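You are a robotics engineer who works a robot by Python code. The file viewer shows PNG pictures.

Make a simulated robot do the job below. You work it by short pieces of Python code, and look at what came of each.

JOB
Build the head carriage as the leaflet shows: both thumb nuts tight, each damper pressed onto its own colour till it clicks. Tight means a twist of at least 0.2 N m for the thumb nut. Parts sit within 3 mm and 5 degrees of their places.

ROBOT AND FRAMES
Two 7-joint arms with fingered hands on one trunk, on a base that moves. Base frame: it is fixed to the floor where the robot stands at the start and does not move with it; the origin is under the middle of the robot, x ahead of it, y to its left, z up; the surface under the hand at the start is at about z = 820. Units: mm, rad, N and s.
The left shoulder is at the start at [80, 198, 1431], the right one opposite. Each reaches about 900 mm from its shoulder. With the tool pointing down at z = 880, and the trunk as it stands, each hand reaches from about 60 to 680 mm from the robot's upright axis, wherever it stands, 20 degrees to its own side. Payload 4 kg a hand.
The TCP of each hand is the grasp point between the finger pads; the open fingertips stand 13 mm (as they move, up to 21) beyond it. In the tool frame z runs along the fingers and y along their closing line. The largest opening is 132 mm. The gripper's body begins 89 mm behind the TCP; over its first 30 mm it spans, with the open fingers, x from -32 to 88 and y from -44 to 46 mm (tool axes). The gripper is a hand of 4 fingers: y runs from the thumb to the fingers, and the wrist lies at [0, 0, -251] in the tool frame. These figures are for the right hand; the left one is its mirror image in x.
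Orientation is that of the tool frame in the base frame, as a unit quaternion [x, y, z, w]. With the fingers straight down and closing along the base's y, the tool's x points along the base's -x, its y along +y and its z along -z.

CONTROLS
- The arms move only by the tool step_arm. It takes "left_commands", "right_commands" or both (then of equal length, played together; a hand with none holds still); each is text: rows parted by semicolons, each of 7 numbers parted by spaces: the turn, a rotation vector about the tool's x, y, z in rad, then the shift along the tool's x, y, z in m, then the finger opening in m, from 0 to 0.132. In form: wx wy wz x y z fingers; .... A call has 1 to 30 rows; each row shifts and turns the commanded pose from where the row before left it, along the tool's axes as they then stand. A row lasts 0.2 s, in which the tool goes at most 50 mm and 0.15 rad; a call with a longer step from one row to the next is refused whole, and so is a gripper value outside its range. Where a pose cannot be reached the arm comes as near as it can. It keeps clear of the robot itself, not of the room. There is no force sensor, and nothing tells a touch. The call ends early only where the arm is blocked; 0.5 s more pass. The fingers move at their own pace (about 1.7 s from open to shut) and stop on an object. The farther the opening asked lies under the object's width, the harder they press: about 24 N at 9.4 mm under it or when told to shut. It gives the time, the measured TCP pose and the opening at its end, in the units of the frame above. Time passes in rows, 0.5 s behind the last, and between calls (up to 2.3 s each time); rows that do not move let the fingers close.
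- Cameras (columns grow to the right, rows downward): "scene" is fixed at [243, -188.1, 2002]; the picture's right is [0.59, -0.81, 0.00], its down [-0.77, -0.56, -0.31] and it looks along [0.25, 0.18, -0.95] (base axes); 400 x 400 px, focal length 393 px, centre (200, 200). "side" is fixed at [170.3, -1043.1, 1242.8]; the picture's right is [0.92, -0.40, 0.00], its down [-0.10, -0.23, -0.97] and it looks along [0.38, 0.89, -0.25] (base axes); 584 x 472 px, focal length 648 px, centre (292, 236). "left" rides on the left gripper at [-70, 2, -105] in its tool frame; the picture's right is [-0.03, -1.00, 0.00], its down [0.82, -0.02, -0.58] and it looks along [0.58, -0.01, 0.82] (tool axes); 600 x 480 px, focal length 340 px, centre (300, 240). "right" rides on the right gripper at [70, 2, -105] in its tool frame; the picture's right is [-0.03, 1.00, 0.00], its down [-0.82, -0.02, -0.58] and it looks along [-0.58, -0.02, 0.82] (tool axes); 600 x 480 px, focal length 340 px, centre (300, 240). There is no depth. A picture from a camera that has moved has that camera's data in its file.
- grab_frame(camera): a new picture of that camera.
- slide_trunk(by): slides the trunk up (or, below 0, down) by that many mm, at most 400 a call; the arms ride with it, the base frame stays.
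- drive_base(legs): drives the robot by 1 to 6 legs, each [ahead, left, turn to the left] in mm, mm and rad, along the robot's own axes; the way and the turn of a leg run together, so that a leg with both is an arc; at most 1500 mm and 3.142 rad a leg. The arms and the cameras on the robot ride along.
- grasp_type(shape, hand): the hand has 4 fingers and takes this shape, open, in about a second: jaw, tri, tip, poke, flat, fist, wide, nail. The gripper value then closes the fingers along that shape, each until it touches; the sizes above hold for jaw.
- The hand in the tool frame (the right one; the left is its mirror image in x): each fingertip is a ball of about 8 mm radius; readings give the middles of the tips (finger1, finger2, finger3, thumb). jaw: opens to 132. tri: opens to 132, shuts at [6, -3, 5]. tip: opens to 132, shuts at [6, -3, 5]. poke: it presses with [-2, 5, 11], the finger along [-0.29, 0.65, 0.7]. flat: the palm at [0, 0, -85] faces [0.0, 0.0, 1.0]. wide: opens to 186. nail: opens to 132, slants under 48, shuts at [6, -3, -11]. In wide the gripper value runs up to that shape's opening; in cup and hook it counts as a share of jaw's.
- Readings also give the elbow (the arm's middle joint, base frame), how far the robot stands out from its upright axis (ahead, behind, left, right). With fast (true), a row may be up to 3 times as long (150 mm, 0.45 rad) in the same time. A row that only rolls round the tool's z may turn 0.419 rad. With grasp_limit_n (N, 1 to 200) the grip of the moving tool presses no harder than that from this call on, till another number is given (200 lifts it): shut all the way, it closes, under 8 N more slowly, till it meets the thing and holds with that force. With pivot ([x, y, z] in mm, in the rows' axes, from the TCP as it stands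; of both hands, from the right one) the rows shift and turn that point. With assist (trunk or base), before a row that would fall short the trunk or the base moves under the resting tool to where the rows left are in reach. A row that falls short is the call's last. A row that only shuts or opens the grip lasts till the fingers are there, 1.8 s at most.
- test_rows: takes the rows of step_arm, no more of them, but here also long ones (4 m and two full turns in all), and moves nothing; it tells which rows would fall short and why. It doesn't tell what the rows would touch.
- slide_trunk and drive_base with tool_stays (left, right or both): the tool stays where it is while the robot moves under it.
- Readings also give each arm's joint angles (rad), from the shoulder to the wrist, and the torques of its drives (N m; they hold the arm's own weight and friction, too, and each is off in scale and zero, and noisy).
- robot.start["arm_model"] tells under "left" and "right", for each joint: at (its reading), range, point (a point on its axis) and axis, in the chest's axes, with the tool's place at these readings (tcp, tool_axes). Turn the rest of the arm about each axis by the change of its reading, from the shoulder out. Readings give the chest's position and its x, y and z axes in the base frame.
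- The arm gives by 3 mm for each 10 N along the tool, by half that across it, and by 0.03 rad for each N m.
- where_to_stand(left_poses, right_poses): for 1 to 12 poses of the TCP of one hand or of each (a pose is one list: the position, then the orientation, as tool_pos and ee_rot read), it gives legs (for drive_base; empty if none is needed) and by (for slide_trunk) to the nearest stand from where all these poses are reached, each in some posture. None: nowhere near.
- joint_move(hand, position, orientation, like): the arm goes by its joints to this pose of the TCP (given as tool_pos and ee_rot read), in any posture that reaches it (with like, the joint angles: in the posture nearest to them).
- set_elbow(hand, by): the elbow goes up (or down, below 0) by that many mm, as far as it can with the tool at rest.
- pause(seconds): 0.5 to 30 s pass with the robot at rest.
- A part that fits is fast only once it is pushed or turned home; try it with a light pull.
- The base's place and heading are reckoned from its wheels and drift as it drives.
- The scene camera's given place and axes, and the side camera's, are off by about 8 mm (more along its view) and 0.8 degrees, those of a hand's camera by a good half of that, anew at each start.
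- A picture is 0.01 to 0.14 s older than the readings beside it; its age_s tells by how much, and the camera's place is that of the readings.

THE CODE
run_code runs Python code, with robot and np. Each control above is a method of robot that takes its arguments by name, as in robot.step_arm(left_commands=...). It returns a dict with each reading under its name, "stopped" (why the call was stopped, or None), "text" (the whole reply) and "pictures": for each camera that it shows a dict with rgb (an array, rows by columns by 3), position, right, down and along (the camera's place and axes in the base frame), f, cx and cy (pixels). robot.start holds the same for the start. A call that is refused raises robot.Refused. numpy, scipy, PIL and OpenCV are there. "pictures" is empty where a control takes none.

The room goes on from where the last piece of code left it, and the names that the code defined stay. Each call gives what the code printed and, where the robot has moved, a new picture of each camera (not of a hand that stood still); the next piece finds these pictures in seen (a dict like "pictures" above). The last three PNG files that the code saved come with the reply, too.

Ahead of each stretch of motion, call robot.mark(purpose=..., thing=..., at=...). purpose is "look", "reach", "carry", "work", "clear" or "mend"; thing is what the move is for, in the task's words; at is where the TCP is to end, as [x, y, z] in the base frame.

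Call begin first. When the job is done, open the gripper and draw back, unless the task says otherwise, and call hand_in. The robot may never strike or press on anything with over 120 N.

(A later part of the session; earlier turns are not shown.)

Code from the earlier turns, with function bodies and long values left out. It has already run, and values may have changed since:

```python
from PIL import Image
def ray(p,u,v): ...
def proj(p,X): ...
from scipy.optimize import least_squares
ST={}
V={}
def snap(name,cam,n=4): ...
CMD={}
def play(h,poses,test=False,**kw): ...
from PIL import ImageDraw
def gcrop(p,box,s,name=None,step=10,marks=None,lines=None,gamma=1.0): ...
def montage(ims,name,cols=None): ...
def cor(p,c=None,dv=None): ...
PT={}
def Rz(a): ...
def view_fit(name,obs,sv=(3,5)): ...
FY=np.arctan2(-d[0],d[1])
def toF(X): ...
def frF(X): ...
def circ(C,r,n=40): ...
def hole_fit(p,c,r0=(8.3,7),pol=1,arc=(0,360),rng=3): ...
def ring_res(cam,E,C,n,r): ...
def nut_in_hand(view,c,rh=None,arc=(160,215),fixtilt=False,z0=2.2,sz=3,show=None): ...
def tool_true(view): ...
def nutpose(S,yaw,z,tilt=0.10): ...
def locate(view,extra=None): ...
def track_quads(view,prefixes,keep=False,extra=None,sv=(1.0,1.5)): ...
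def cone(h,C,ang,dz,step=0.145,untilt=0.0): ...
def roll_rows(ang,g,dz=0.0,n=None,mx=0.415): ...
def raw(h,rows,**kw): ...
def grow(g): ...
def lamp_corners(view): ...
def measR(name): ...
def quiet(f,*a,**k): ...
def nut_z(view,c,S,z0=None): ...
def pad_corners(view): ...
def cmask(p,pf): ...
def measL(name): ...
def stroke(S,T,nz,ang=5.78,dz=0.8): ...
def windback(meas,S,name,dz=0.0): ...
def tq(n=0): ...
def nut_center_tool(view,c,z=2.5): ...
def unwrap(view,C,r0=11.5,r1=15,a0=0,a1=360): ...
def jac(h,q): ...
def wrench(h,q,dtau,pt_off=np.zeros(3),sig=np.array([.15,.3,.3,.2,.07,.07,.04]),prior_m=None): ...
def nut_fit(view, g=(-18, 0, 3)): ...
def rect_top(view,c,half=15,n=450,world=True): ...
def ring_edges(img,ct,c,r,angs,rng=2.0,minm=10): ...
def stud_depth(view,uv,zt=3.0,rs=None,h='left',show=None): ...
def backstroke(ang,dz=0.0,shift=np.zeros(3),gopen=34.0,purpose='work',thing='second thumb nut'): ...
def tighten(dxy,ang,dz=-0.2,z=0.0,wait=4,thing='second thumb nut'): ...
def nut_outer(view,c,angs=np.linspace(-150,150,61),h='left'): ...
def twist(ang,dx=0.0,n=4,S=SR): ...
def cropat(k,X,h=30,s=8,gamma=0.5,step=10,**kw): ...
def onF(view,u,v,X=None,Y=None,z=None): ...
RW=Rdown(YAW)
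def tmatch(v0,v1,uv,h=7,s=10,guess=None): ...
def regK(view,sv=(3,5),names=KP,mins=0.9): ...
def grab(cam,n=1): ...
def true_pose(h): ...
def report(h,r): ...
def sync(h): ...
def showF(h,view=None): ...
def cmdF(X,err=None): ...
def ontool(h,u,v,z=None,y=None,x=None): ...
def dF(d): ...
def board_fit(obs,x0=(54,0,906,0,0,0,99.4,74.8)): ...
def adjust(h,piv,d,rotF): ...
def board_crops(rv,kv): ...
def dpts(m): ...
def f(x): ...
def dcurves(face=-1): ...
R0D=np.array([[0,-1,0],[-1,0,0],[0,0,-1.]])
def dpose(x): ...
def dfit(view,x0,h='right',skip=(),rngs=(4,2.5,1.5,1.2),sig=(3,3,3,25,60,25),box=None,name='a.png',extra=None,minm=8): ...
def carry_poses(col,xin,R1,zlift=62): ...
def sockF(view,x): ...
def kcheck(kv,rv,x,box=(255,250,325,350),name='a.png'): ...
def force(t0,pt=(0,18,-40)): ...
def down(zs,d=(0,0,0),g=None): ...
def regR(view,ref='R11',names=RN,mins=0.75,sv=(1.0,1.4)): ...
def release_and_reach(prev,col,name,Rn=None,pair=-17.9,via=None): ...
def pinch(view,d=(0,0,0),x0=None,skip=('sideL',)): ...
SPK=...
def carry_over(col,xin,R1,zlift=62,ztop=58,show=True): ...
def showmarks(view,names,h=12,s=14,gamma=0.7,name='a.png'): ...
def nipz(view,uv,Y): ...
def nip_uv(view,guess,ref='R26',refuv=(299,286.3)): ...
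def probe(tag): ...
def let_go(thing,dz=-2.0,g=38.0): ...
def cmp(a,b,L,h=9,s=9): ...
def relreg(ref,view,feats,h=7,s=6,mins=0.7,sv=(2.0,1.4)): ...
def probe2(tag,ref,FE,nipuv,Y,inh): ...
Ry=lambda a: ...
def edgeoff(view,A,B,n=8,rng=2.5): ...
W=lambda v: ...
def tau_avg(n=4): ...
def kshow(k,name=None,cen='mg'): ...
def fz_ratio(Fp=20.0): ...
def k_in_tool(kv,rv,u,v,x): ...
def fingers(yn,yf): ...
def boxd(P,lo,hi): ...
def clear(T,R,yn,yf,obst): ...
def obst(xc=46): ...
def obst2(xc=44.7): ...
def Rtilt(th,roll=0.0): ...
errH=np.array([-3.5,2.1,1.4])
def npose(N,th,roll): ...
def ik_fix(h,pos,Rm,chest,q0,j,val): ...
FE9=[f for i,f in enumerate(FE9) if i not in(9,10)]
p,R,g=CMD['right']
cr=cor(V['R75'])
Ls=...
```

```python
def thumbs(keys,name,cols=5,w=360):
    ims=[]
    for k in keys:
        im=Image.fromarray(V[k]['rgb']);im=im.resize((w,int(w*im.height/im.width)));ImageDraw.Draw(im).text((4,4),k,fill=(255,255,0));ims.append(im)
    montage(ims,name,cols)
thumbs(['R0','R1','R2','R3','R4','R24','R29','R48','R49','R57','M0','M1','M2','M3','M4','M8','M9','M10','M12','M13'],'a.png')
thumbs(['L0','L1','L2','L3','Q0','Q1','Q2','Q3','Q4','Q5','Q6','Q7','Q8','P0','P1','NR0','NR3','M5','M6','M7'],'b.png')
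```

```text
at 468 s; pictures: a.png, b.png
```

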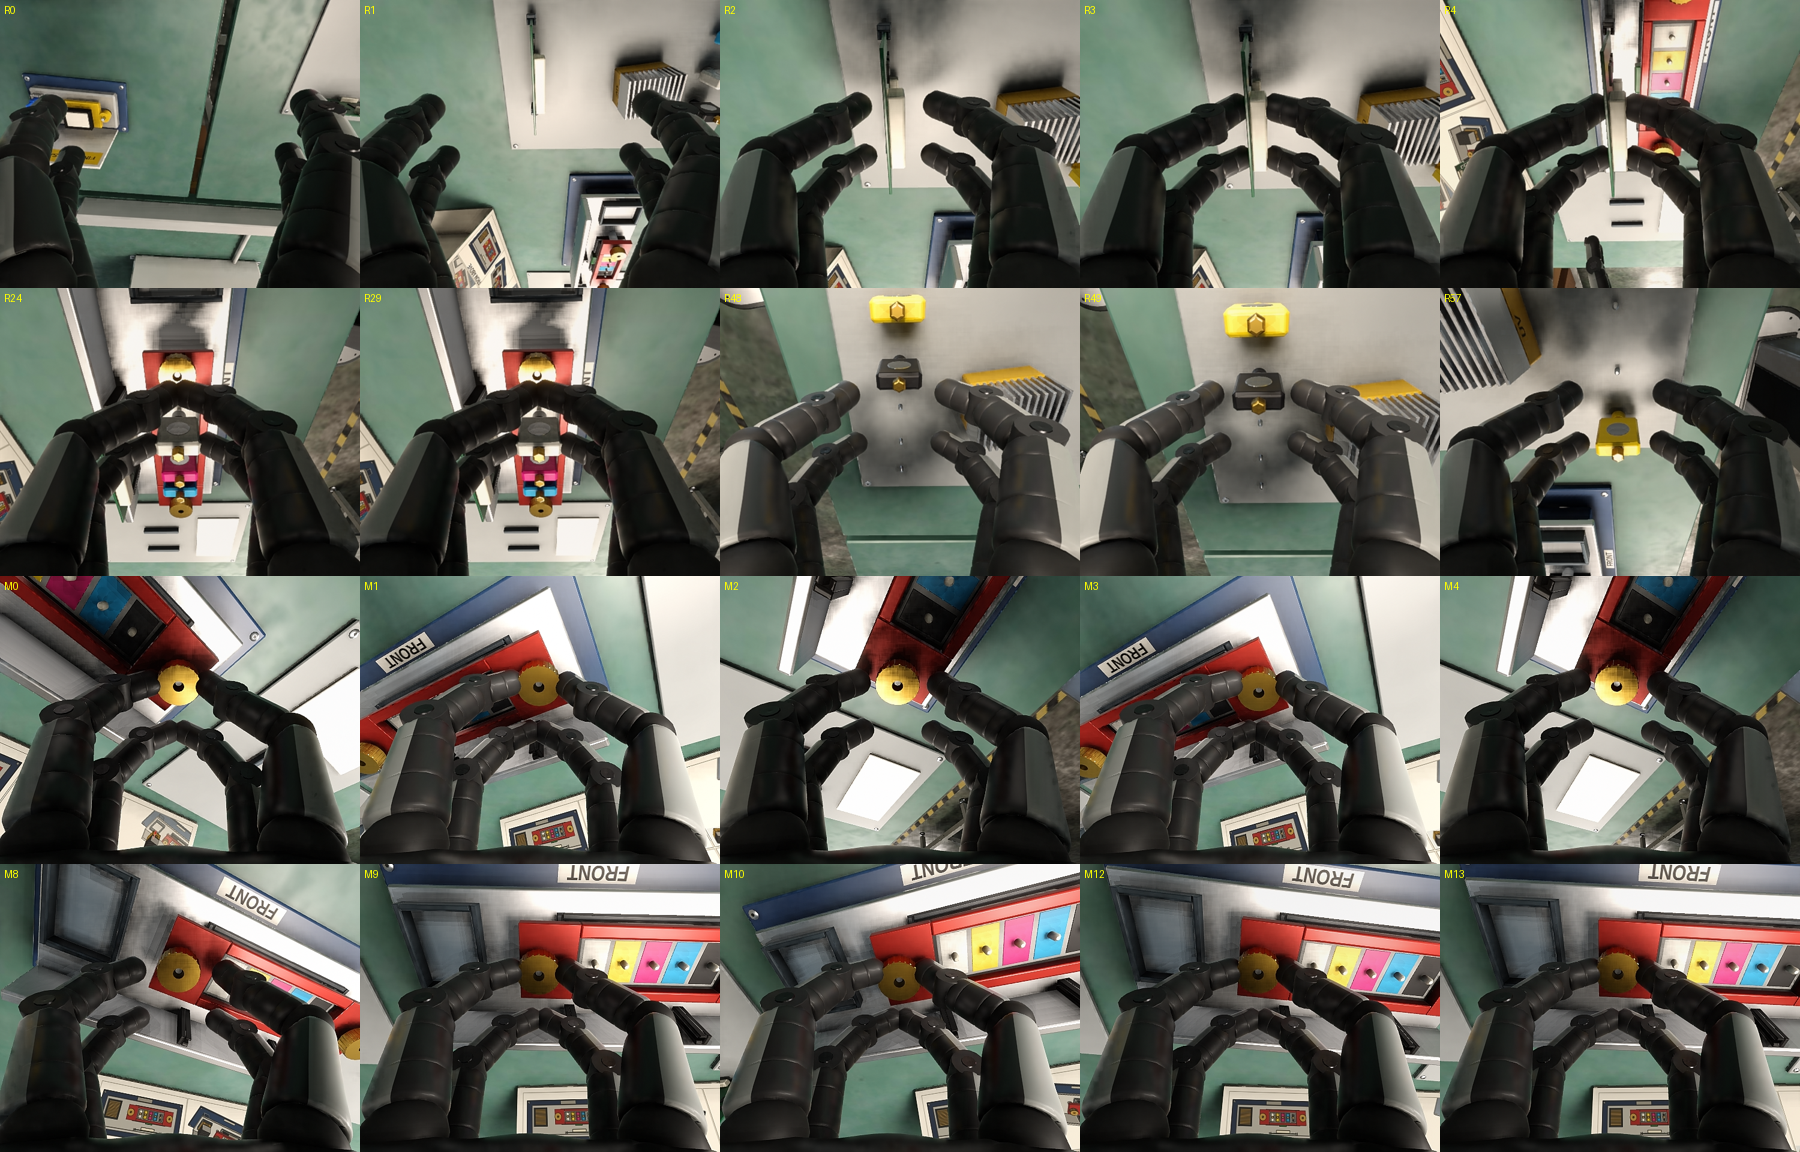

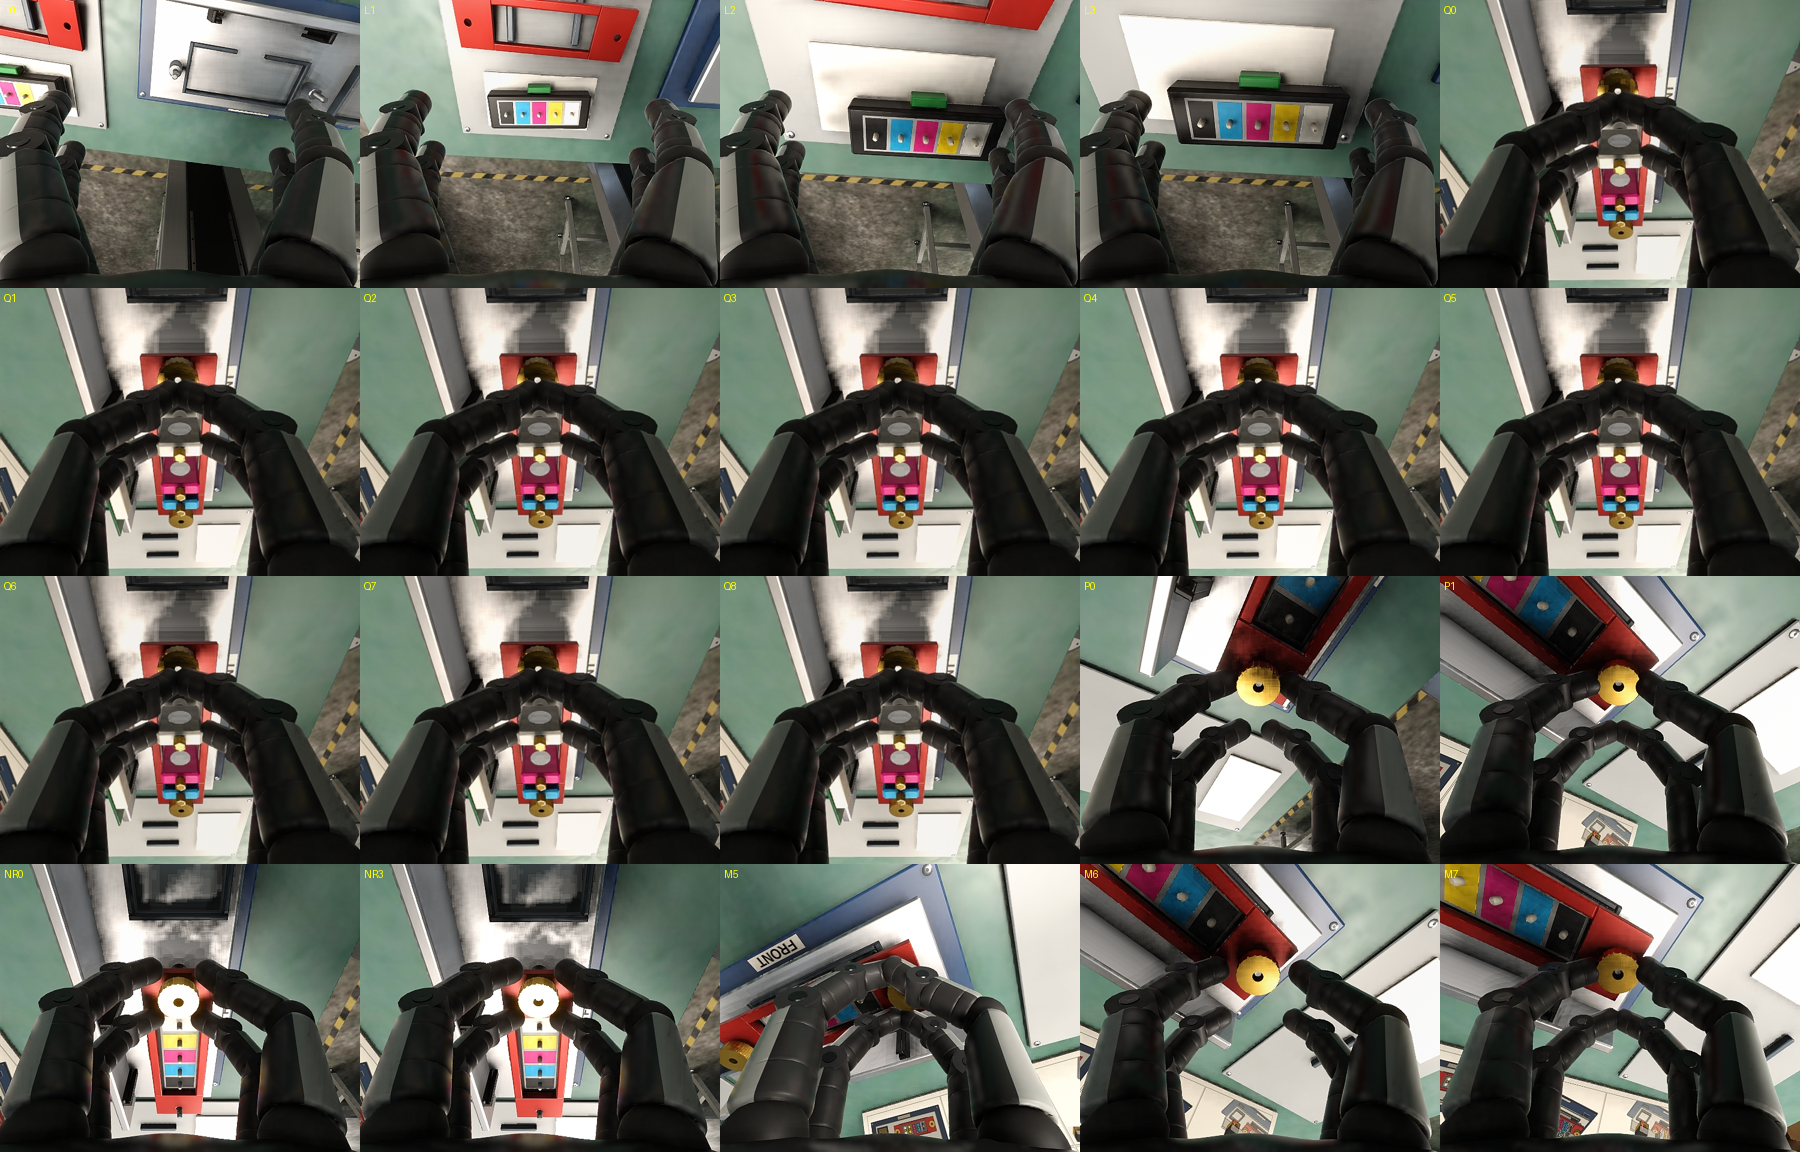

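```python
gcrop(V['M8'],(50,0,250,180),6,'a.png',gamma=0.55)
gcrop(V['M12'],(50,30,230,220),6,'b.png',gamma=0.55)
gcrop(V['NR0'],(195,0,405,115),7,'c.png',gamma=0.55)
print(['dv' in V[k] for k in('M8','M12','NR0','M9','M13','R24')], [ (k,V[k]['hand']) for k in('M8','M12','NR0')])
```

```text
[False, False, True, False, False, True] [('M8', 'left'), ('M12', 'left'), ('NR0', 'left')]
at 468 s; pictures: a.png, b.png, c.png
```

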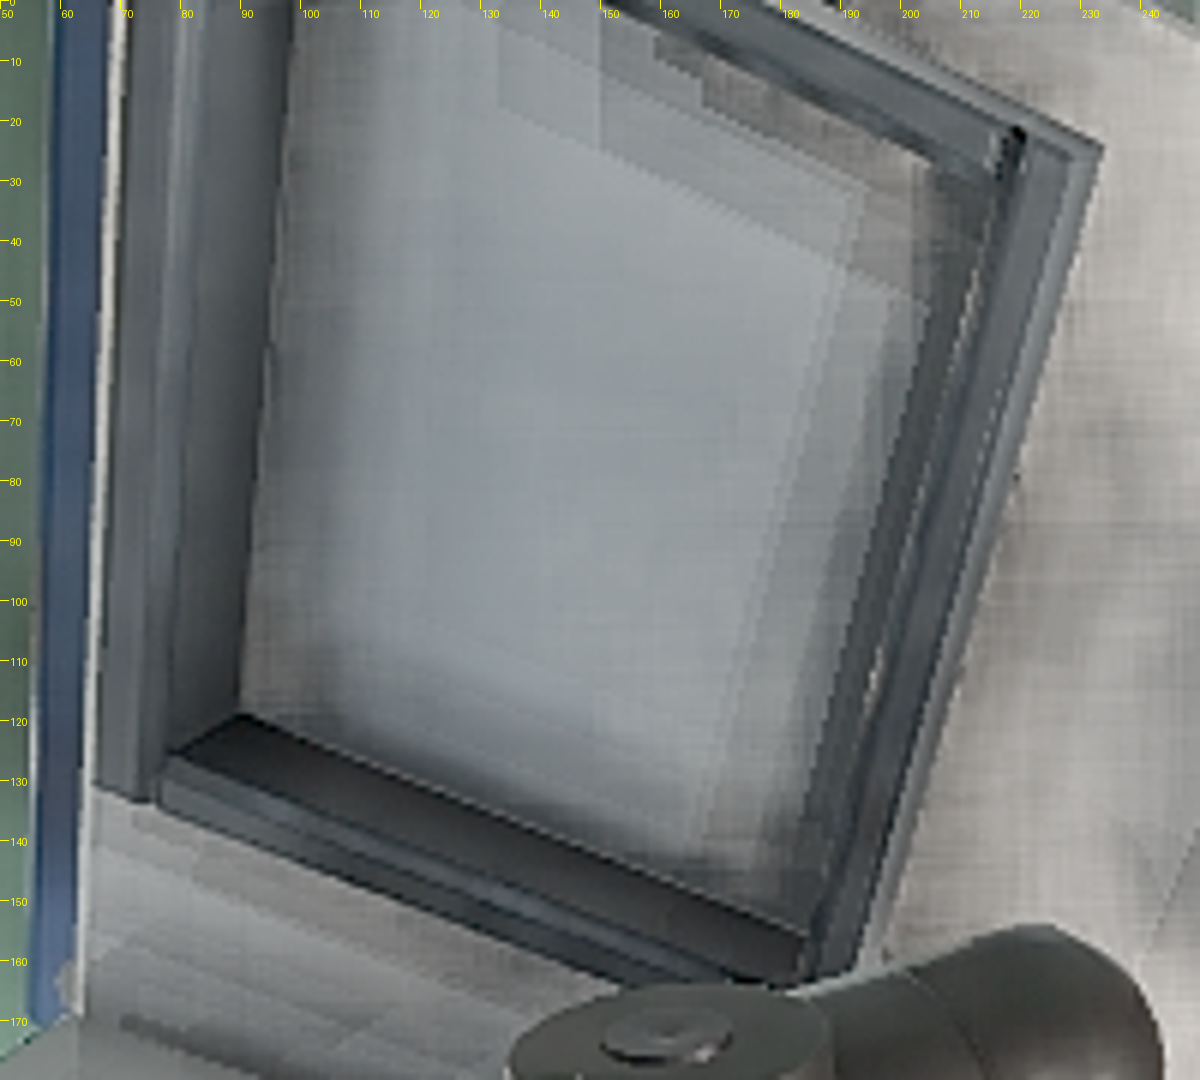

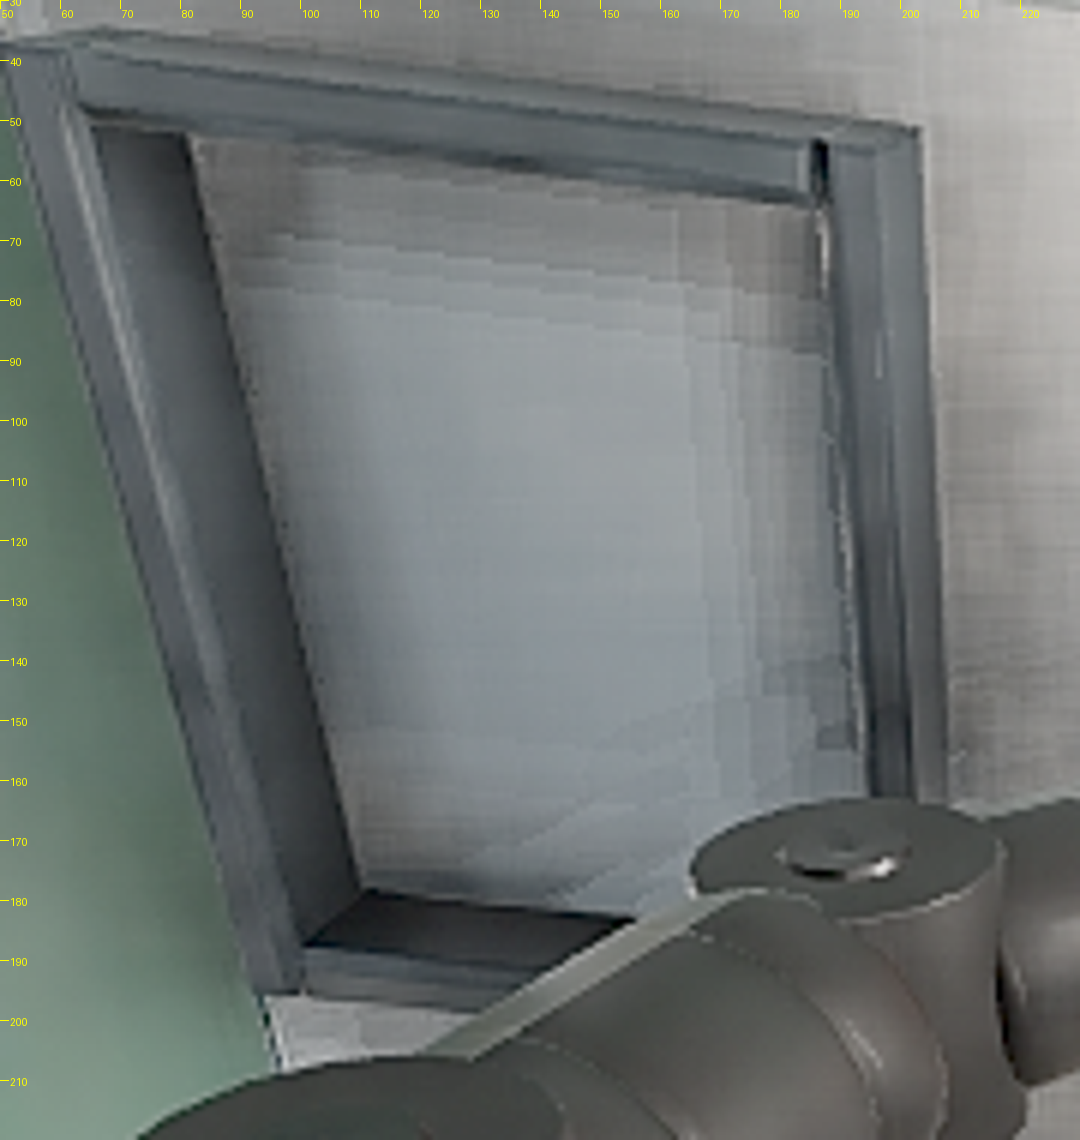

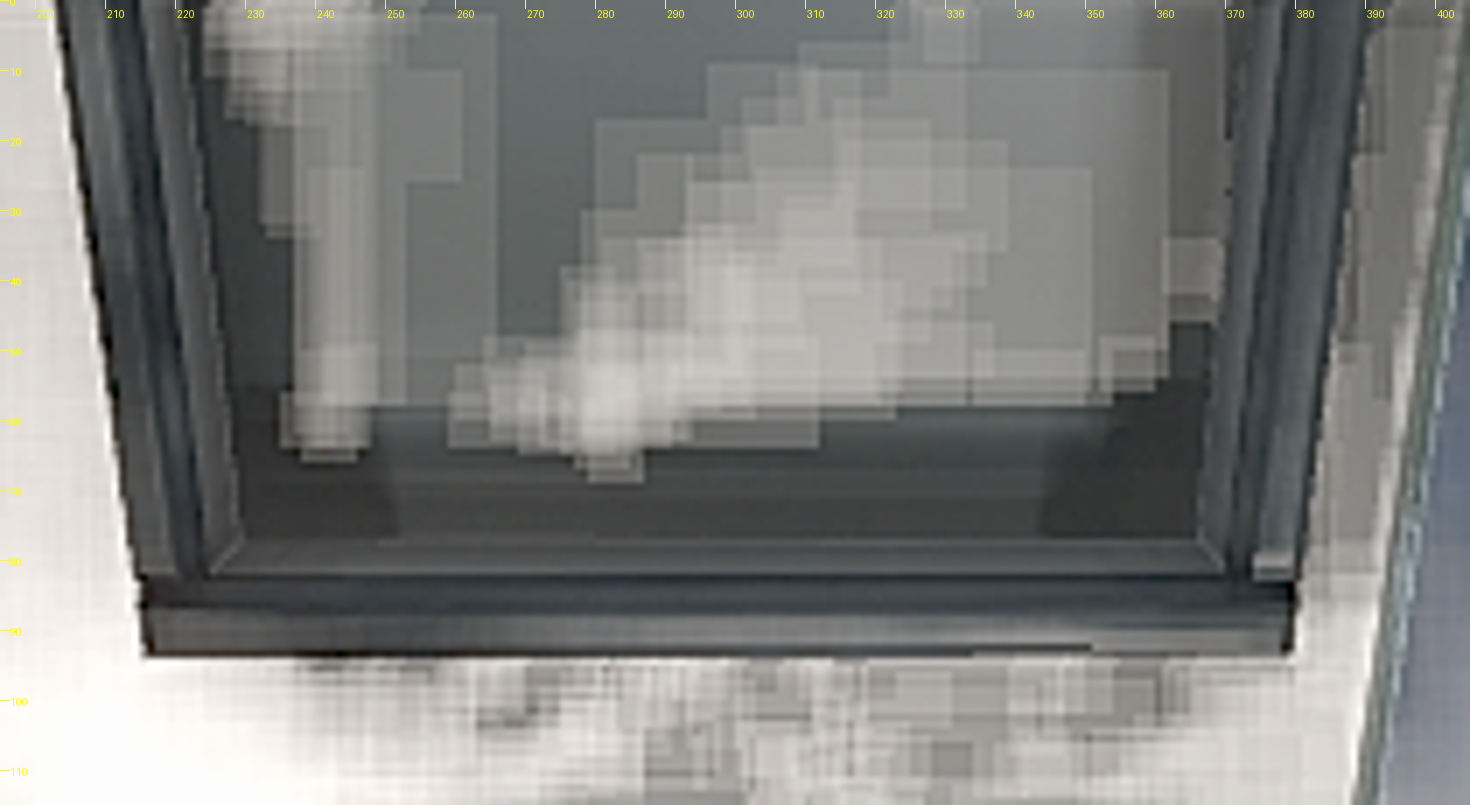

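```python
KNOWN={k:PT[k] for k in('nutRtop','lp_BL','lp_FL','gR_of','gR_or','gR_if','gR_ir')}
for k in SPK: KNOWN['spk_'+k]=frF(SPK[k]);PT['spk_'+k]=frF(SPK[k])
print({k:toF(v).round(1) for k,v in PT.items()})
for v,nm in(('M8','a.png'),('M12','b.png')):
    gcrop(V[v],(0,0,600,340),3,nm,step=20,gamma=0.6,marks=proj(cor(V[v]),np.array(list(KNOWN.values()))))
for nm,pts in [('NR0',[(229.7,77,856.6),(365.8,77,856.6),(224,82,866),(370.5,81.7,866),(215.5,93.7,869.6),(379.3,93.2,869.6)]),('M12',[(110.5,178,856.6),(100,187.3,866),(203.5,51.3,856.6),(93.5,195.7,869.6),(50,38,869.6)]),('M8',[(90.5,118.5,856.6),(77.5,126,866),(234,24.5,856.6),(65.7,131,869.6),(183,156,856.6)])]:
    for u,v,z in pts: print(nm,(u,v),onF(nm,u,v,z=z).round(1))
```

```text
{'cl_holeR': array([ 18.9, 201.9, 839. ]), 'cl_FR': array([ -6.6, 190.9, 832.8]), 'cl_FRi': array([ -5.2, 227.8, 833.1]), 'padBR': array([-27.3, 210.4, 827.9]), 'padFR': array([-101.5,  210.6,  828. ]), 'trL_screwFR': array([-111. ,  178.4,  826.3]), 'trL_FR': array([-117.8,  171.6,  826. ]), 'h_magBR': array([-51.6, 272.3, 851.8]), 'h_magFR': array([-81.1, 270.9, 852.1]), 'h_lblBR': array([-47.8, 230.6, 851.5]), 'h_tabBR': array([-35.8, 268.7, 844. ]), 'h_yelBR': array([-50.6, 252.4, 851.1]), 'h_topBR': array([-43.3, 222.2, 851. ]), 'padBL': array([-27.1, 350. , 827.9]), 'trL_screwFL': array([-110. ,  382.1,  826.3]), 'h2_lblBL': array([-71. , 308.1, 850.9]), 'h2_lblBR': array([-69.4, 206.8, 850.7]), 'h2_lblFR': array([-103. ,  206.4,  851.2]), 'h2_lblFL': array([-104.2,  307.4,  851.4]), 'h2_magBL': array([-71.3, 266. , 852.4]), 'h2_magBR': array([-71.7, 248.9, 851.3]), 'h2_magFR': array([-102. ,  248.4,  850.9]), 'h2_magFL': array([-102.6,  265.3,  850.3]), 'trR_screwFL': array([-112.4, -262.2,  826.2]), 'trR_screwFR': array([-113.1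, -475.6,  826.3]), 'trR_screwBR': array([ 170.4, -475.4,  826.5]), 'trR_screwBL': array([ 171.4, -261.6,  826.4]), 'fx_screwFL': array([-51.2, 117.6, 828.8]), 'fx_screwBR': array([  76.3, -190.3,  827.9]), 'pk_BLb': array([ 27.7,  66.4, 858. ]), 'pk_gapL': array([ 23.6,  15.6, 861.5]), 'pk_gapR': array([ 23.1, -16.6, 859.8]), 'studL': array([  0.7,  78.2, 896.9]), 'studR': array([  0.6, -77.3, 896.7]), 'shL': array([  0.6,  78.2, 878.4]), 'shR': array([  0.4, -77.3, 878.1]), 'h3_lblBL': array([ 16.9,  50.3, 879.3]), 'cl_FLi': array([ -1.2, 333.7, 833.3]), 'cl_BR': array([ 43.6, 189.2, 844.9]), 'nut1': array([ 95.7, 342.7, 840.1]), 'fx_screwBL': array([ 77.7, 116.6, 828.1]), 'h3_lblBR': array([ 16.6, -50.5, 879.5]), 'h3_lblFR': array([-16.5, -50.2, 880. ]), 'nut2': array([107.6, 253.3, 840.1]), 'h3_cyBL': array([ 15.1,  28.2, 879.8]), 'h3_cyBR': array([ 15.1,  11.5, 880. ]), 'h3_cyFR': array([-14.6,  11.5, 879.9]), 'h3_cyFL': array([-14.6,  28.3, 879.8]), 'h3_mgBL': array([ 15.1,   8.1, 879.6]), 'h3_mgBR': array([ 15. ,  -8.4, 880.1]), 'h3_mgFR': array([-14.5,  -8.3, 880.1]), 'h3_mgFL': array([-14.6,   8.5, 880.2]), 'h3_yeBL': array([ 15. , -11.5, 880. ]), 'h3_yeBR': array([ 15. , -28.4, 880. ]), 'h3_yeFR': array([-14.7, -28.3, 880.2]), 'h3_yeFL': array([-14.6, -11.5, 880.1]), 'fx_screwFR': array([ -52.4, -190.4,  829.3]), 'trL_screwBL': array([174.1, 382.7, 825. ]), 'trL_screwBR': array([172.7, 177.8, 826.9]), 'lp_BL': array([  32.6, -119.8,  869.4]), 'lp_FL': array([ -32. , -119.8,  869.8]), 'cl2_FL': array([-23.8,  88.8, 888.1]), 'nutLtop': array([  0.6,  79.1, 901.7]), 'nutRtop': array([  0.2, -77.7, 901.8]), 'gL_of': array([ 50.2,  54.2, 896.6]), 'gL_or': array([ 58.9,  54.3, 897.1]), 'gL_if': array([ 50.1,  45.5, 896.8]), 'gL_ir': array([ 59.1,  45.4, 896.8]), 'gR_of':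 array([ 49.9, -53.9, 897.2]), 'gR_or': array([ 58.7, -53.9, 897.2]), 'gR_if': array([ 50.1, -45. , 896.2]), 'gR_ir': array([ 58.6, -45.2, 897. ]), 'bd_TL': array([ 137. , -329.9,  900.4]), 'bd_TR': array([ 136.7, -429.3,  901. ]), 'nip_ye': array([  0.2, -19.9, 930.2]), 'nip_bk': array([  0.3,  39.7, 930.2]), 'nip_wh': array([  0.1, -39.8, 930.2]), 'nip_cy': array([  0.3,  19.8, 930.2]), 'nip_mg': array([  0.2,  -0. , 930.2]), 'la_BR': array([  42.6, -377.2,  877.7]), 'la_FR': array([ -13.3, -382.9,  877.3]), 'la_BL': array([  37.5, -334.3,  878.3]), 'h3_whBR': array([ 15. , -48.1, 879.1]), 'h3_whFR': array([-14.8, -48.2, 879.8]), 'h3_whBL': array([ 14.8, -31.5, 879.8]), 'h3_whFL': array([-14.9, -31.2, 879.3]), 'spk_ye': array([  0.2, -19.9, 887.6]), 'spk_bk': array([  0.3,  39.7, 887.6]), 'spk_cy': array([  0.3,  19.8, 887.6]), 'spk_mg': array([  0.2,  -0. , 887.6]), 'spk_wh': array([  0.1, -39.8, 887.6])}
NR0 (229.7, 77) [  28.9 -123.7  856.6]
NR0 (365.8, 77) [ -28.1 -123.5  856.6]
NR0 (224, 82) [  29.6 -123.5  866. ]
NR0 (370.5, 81.7) [ -28.5 -123.3  866. ]
NR0 (215.5, 93.7) [  32.8 -119.9  869.6]
NR0 (379.3, 93.2) [ -31.8 -119.8  869.6]
M12 (110.5, 178) [  29.  -167.9  856.6]
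M12 (100, 187.3) [  29.5 -168.6  866. ]
M12 (203.5, 51.3) [ -31.6 -119.   856.6]
M12 (93.5, 195.7) [  32.2 -170.5  869.6]
M12 (50, 38) [ -31.7 -170.5  869.6]
M8 (90.5, 118.5) [  30.3 -168.8  856.6]
M8 (77.5, 126) [  31.2 -169.6  866. ]
M8 (234, 24.5) [ -30.8 -119.6  856.6]
M8 (65.7, 131) [  33.6 -172.3  869.6]
M8 (183, 156) [  31.  -126.2  856.6]
at 468 s; pictures: a.png, b.png
```

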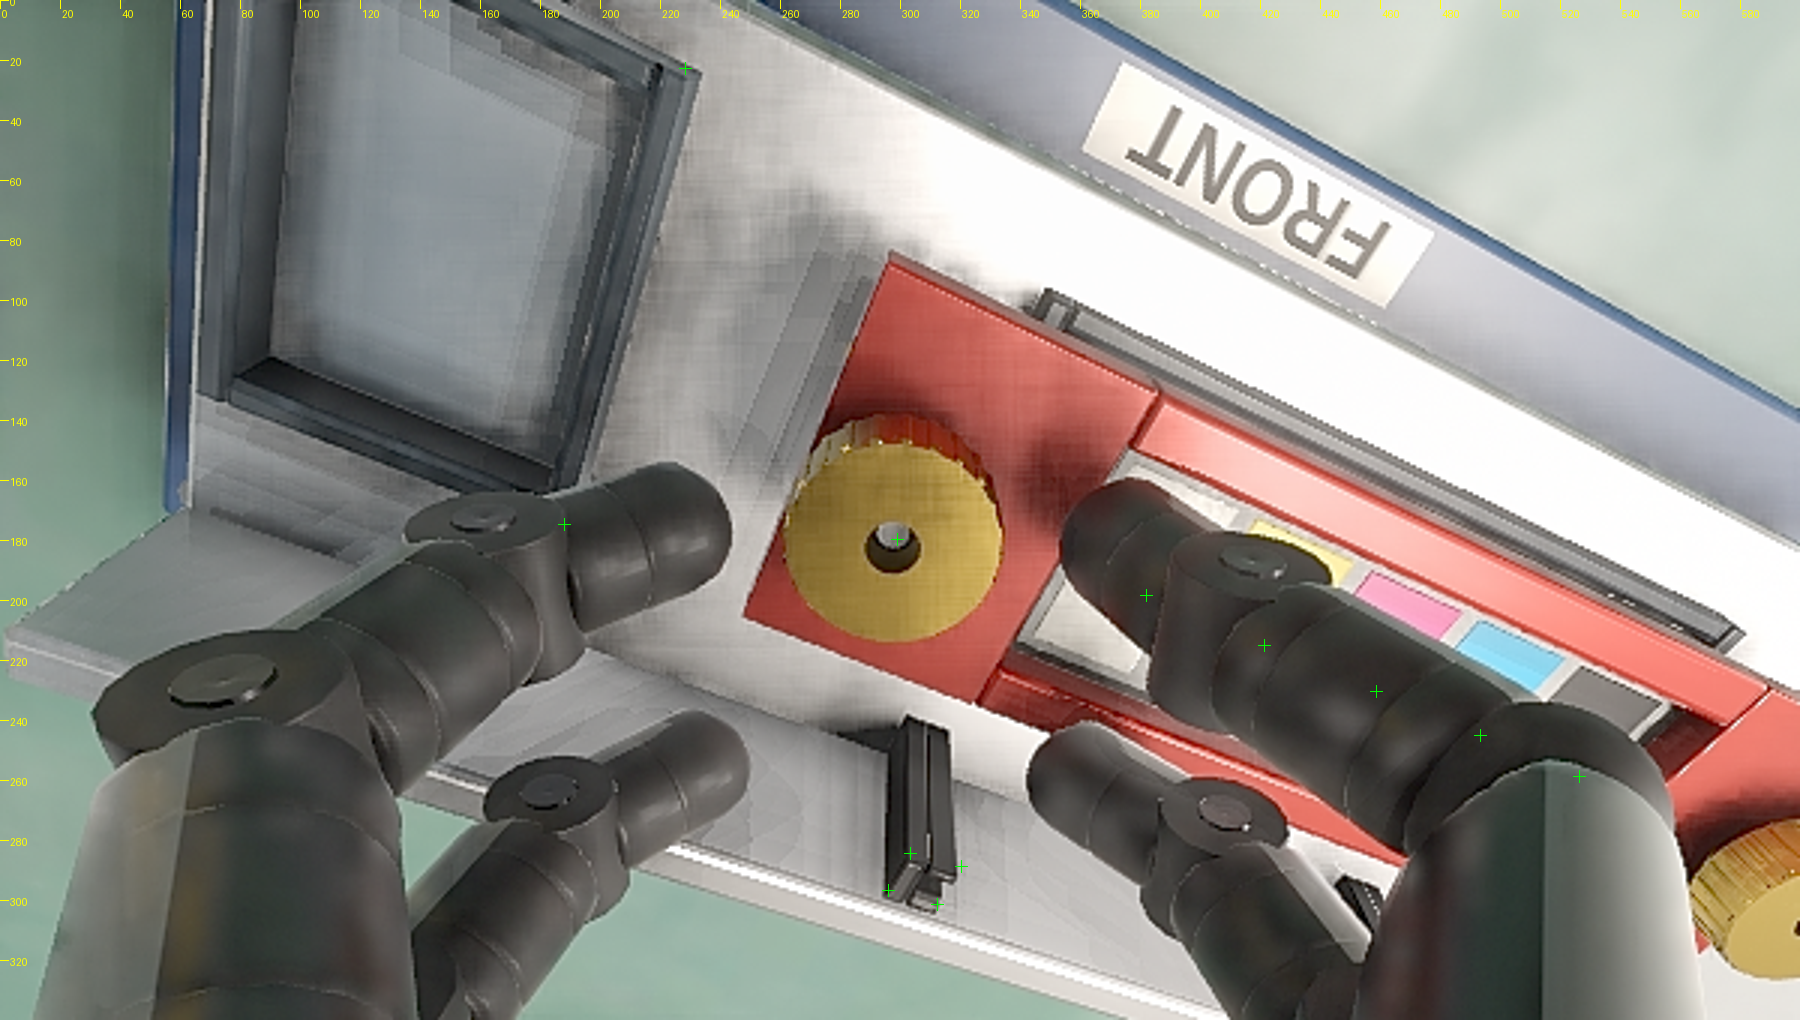

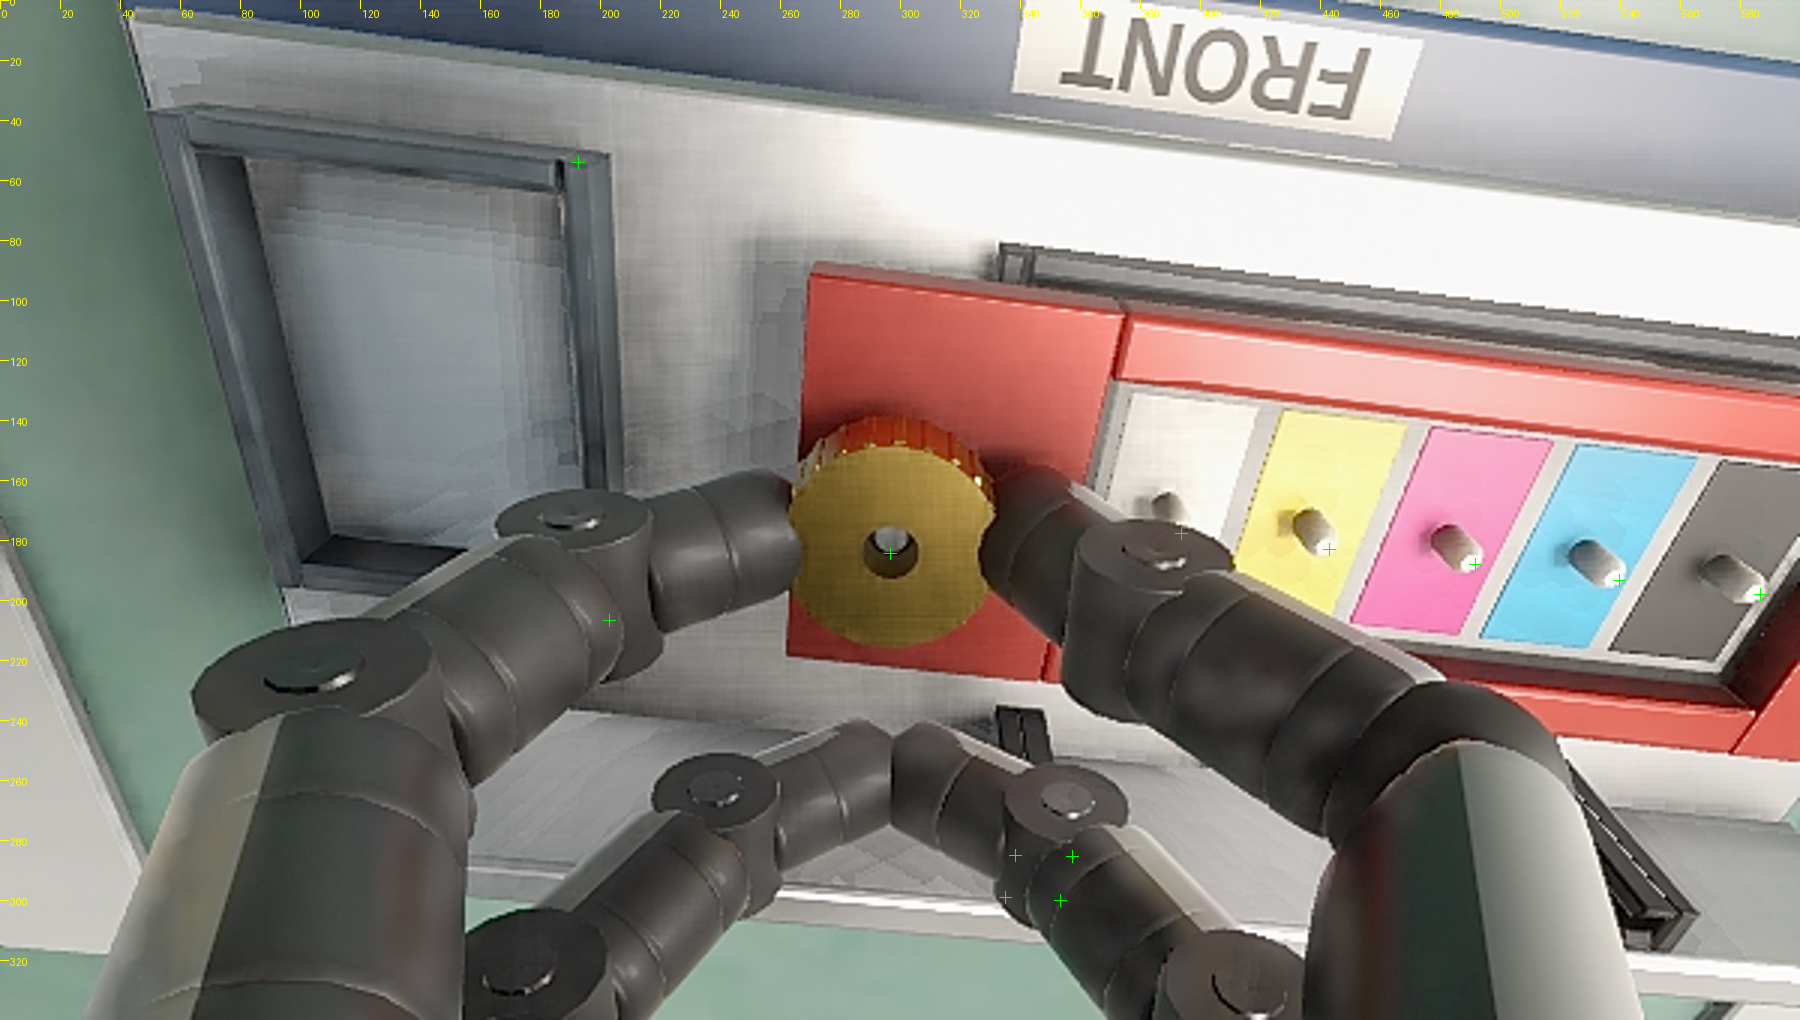

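```python
V['M12']['dv']=view_fit('M12',{'nutRtop':(296.9,184.0),'spk_ye':(441.7,182.3),'spk_mg':(490.3,187.5),'spk_cy':(538.3,192.7),'spk_bk':(585.5,198.0)},sv=(2,3))
for u,v,z in [(110.5,178,856.6),(100,187.3,866),(203.5,51.3,856.6),(93.5,195.7,869.6),(50,38,869.6),(196,55,869.6)]: print((u,v),onF('M12',u,v,z=z).round(1))
gcrop(V['R48'],(390,115,600,285),6,'a.png',gamma=0.8)
gcrop(V['R57'],(0,0,190,185),6,'b.png',gamma=0.7)
gcrop(V['R1'],(405,85,565,230),7,'c.png',gamma=0.6)
print(['dv' in V[k] for k in('R48','R57','R1','R2','R49')])
```

```text
M12 dv [-0.22  0.17  0.92 -0.65 -0.08 -0.41] res [-0.3 -0.1  0.6  0.2  0.3  0.2 -0.   0.  -0.4 -0.3]
(110.5, 178) [  29.3 -168.5  856.6]
(100, 187.3) [  29.8 -169.2  866. ]
(203.5, 51.3) [ -31.7 -119.2  856.6]
(93.5, 195.7) [  32.6 -171.1  869.6]
(50, 38) [ -31.8 -171.1  869.6]
(196, 55) [ -32.  -118.8  869.6]
[False, False, True, True, False]
at 468 s; pictures: a.png, b.png, c.png
```

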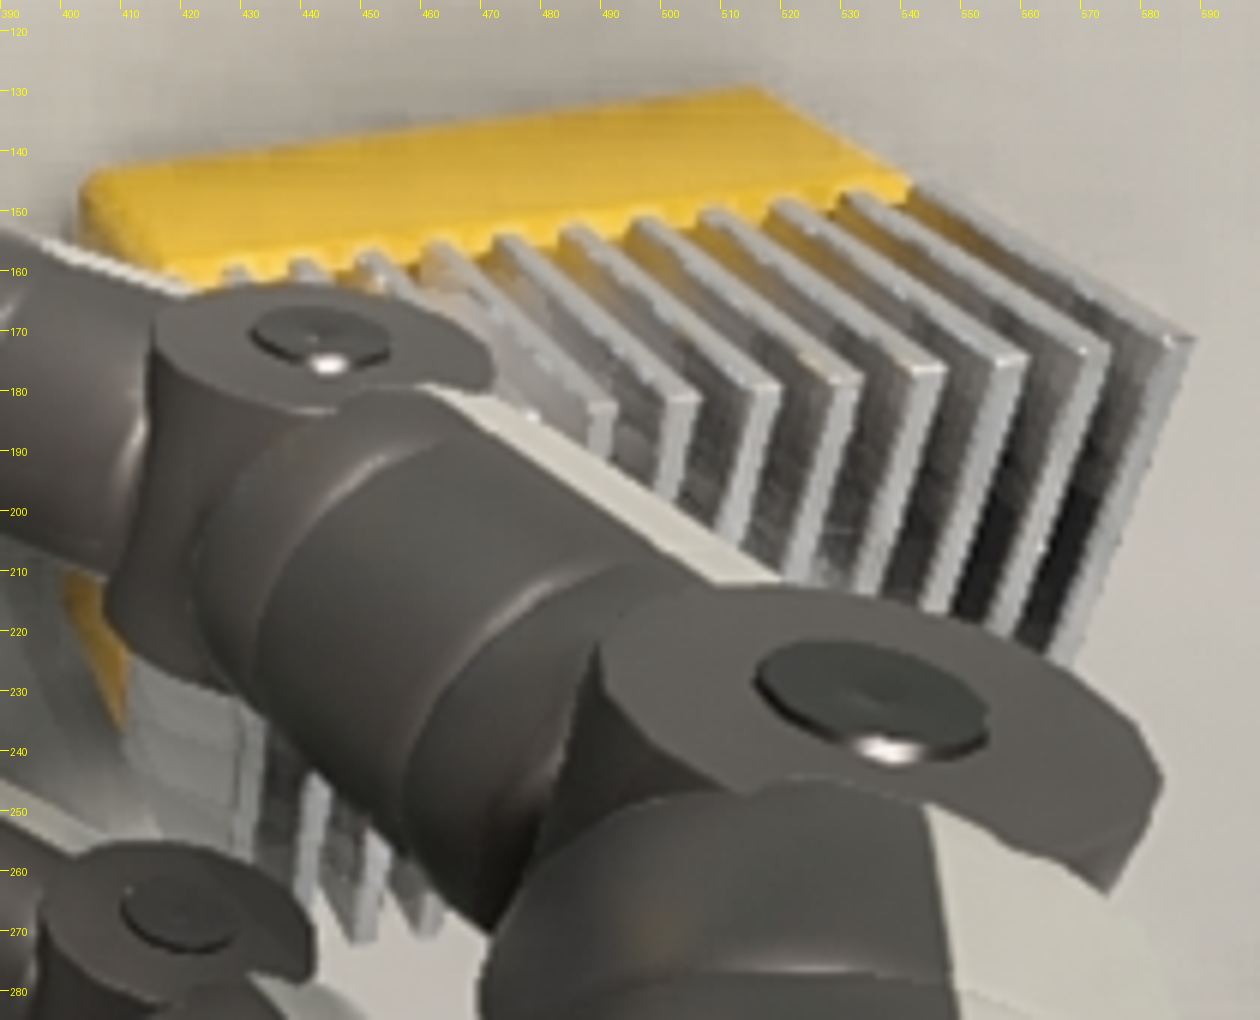

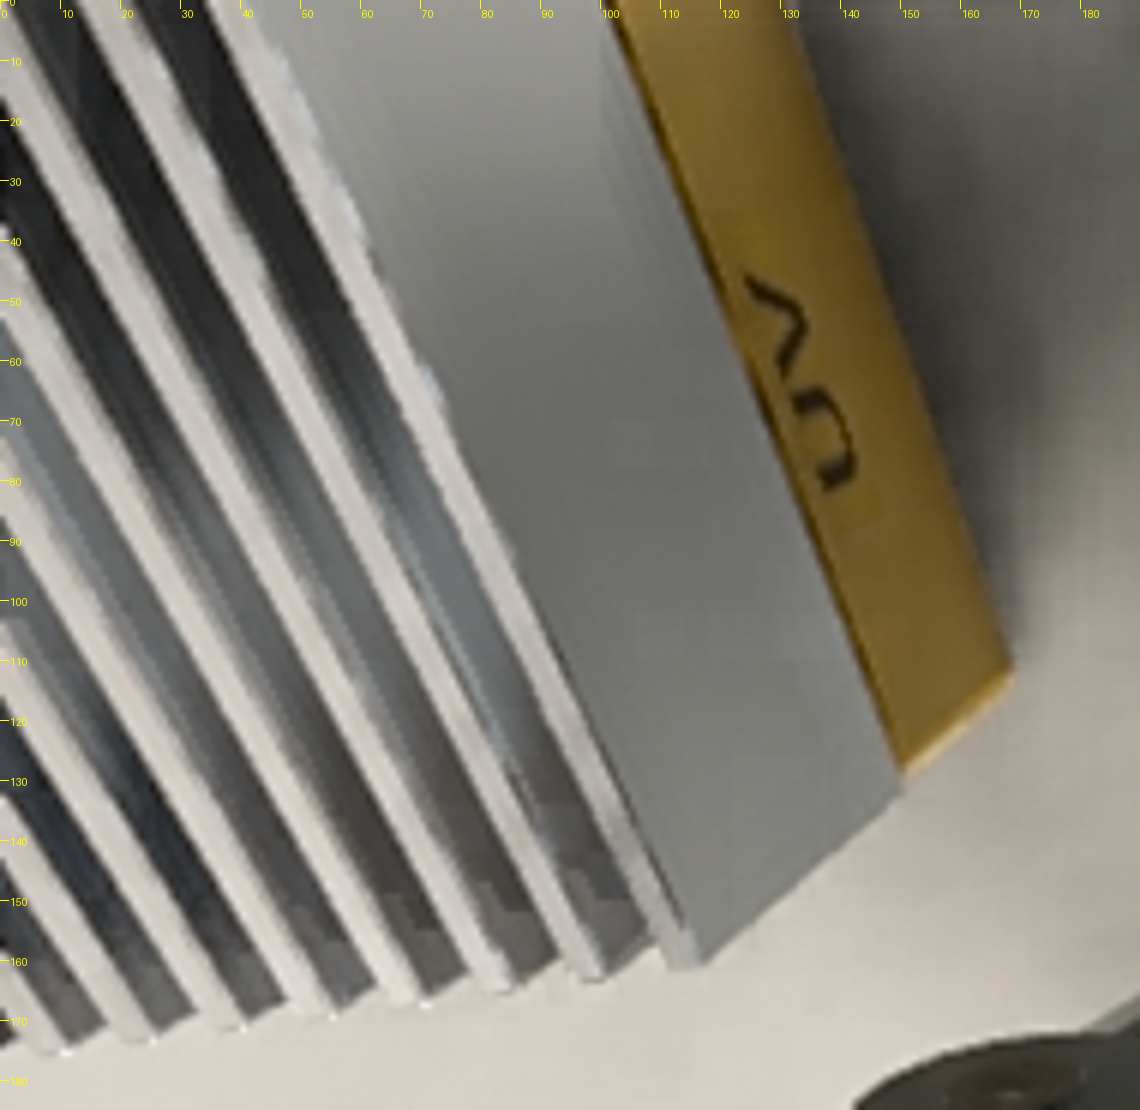

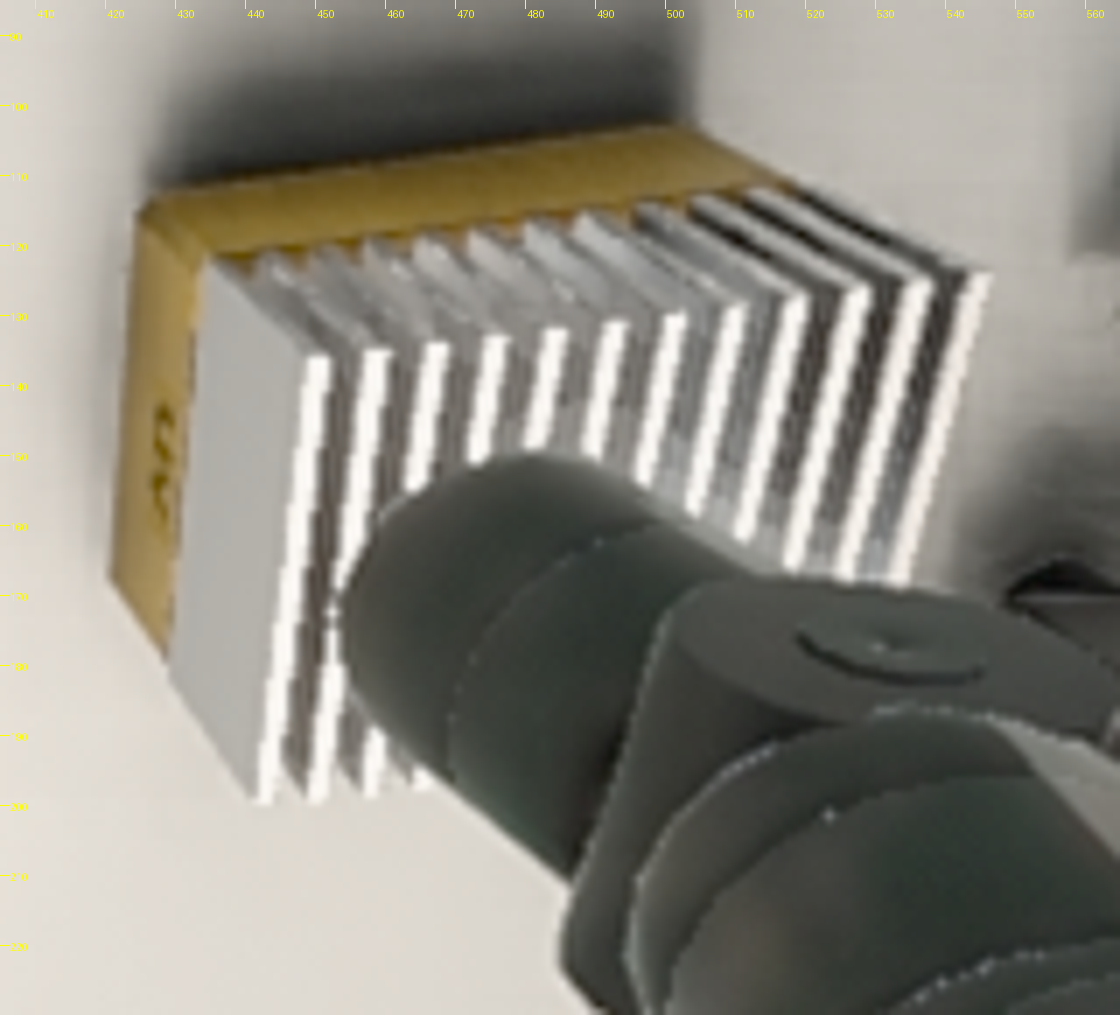

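```python
def Lw(x,v):
    c=np.array([x[0],x[1],826.3]);return frF(c+Rz(x[2]/1000)@np.array(v,float))
# x: cx,cy,yaw,W,D,H ; fin tips
def fin(x,i,sy): 
    W,D,H=x[3:6];t=1.6;return Lw(x,[W/2-t/2-i*(W-t)/11,sy*D/2,H])
obs=[('R1',fin,(0,-1),(450.3,135.7)),('R1',fin,(1,-1),(459,134.8)),('R1',fin,(4,-1),(484.7,131.7)),('R1',fin,(7,-1),(510.5,128.2)),('R1',fin,(11,-1),(545,123.8)),('R1',fin,(0,1),(442.3,199.8)),('R1',fin,(1,1),(450,199.3)),('R1',fin,(2,1),(457.8,198.5)),
('R48',fin,(0,1),(586.5,171)),('R48',fin,(2,1),(558.5,174)),('R48',fin,(4,1),(530.8,177.2)),('R48',fin,(6,1),(504,180.4)),('R48',fin,(7,1),(490.3,181.7)),('R48',fin,(9,-1),(450.3,271.8)),('R48',fin,(8,-1),(460.8,271)),
('R57',fin,(11,1),(114.3,161.3)),('R57',fin,(10,1),(99,163.5)),('R57',fin,(9,1),(84,165.3)),('R57',fin,(7,1),(54,169.5)),('R57',fin,(4,1),(9.5,175.7))]
def f(z,det=False):
    x=z[:6];dv={'R48':z[6:12],'R57':z[12:18],'R1':V['R1']['dv']}
    r=np.array([proj(cor(V[v],dv=dv[v]),fn(x,*a))-uv for v,fn,a,uv in obs])
    if det: return r
    return np.r_[r.ravel()/0.5,z[6:9]/0.8,z[9:12]/1.4,z[12:15]/0.8,z[15:18]/1.4]
s=least_squares(f,np.r_[12,-358.5,100,56,43,52,np.zeros(12)],loss='soft_l1');xl=s.x[:6];print(s.x.round(2),np.abs(f(s.x,True)).max())
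V['R48']['dv']=s.x[6:12];V['R57']['dv']=s.x[12:18]
def toL(P): return Rz(-xl[2]/1000)@(np.array(P)-[xl[0],xl[1],826.3])
def onL(view,u,v,ax,val):
    o,d=ray(cor(V[view]),u,v);o=toL(toF(o));d=Rz(-xl[2]/1000)@(d@Rz(FY));return (o+d*(val-o[ax])/d[ax]).round(1)
print('fin bottom',onL('R57',150.3,132.5,0,-xl[3]/2),'base top corner',onL('R57',149.5,128,0,-xl[3]/2),'base bottom',onL('R57',168.5,110.5,0,-xl[3]/2),onL('R57',132,0,0,-xl[3]/2))
print('R48 bottom edge',onL('R48',407,143.3,1,22),onL('R48',515,129.3,1,22),onL('R48',460,136.3,2,1.5),'base top',onL('R48',540,143.5,1,22))
print('R1',onL('R1',427.5,112.5,1,-22),onL('R1',501.5,102.3,1,-22),onL('R1',424.3,115.5,0,28),onL('R1',420.3,167,0,28))
```

```text
[  11.76 -358.05  111.95   55.38   43.79   50.52    0.5     1.09    0.01    0.16   -0.04    0.4    -0.36   -0.7     0.85   -0.1    -0.15   -0.49] 0.4587943014016673
fin bottom [-27.7  21.9  23.2] base top corner [-27.7  20.5  22.5] base bottom [-27.7  19.9   0.1] [-27.7 -18.1  -1. ]
R48 bottom edge [-26.2  22.    1.5] [25.8 22.   1.1] [-0.5 22.1  1.5] base top [26.4 22.  21.4]
R1 [ 25.5 -22.    0.1] [-26.1 -22.   -0.7] [ 28.  -20.5   1.2] [28.  19.4  0.9]
at 468 s; pictures: none, as the robot has not moved
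```

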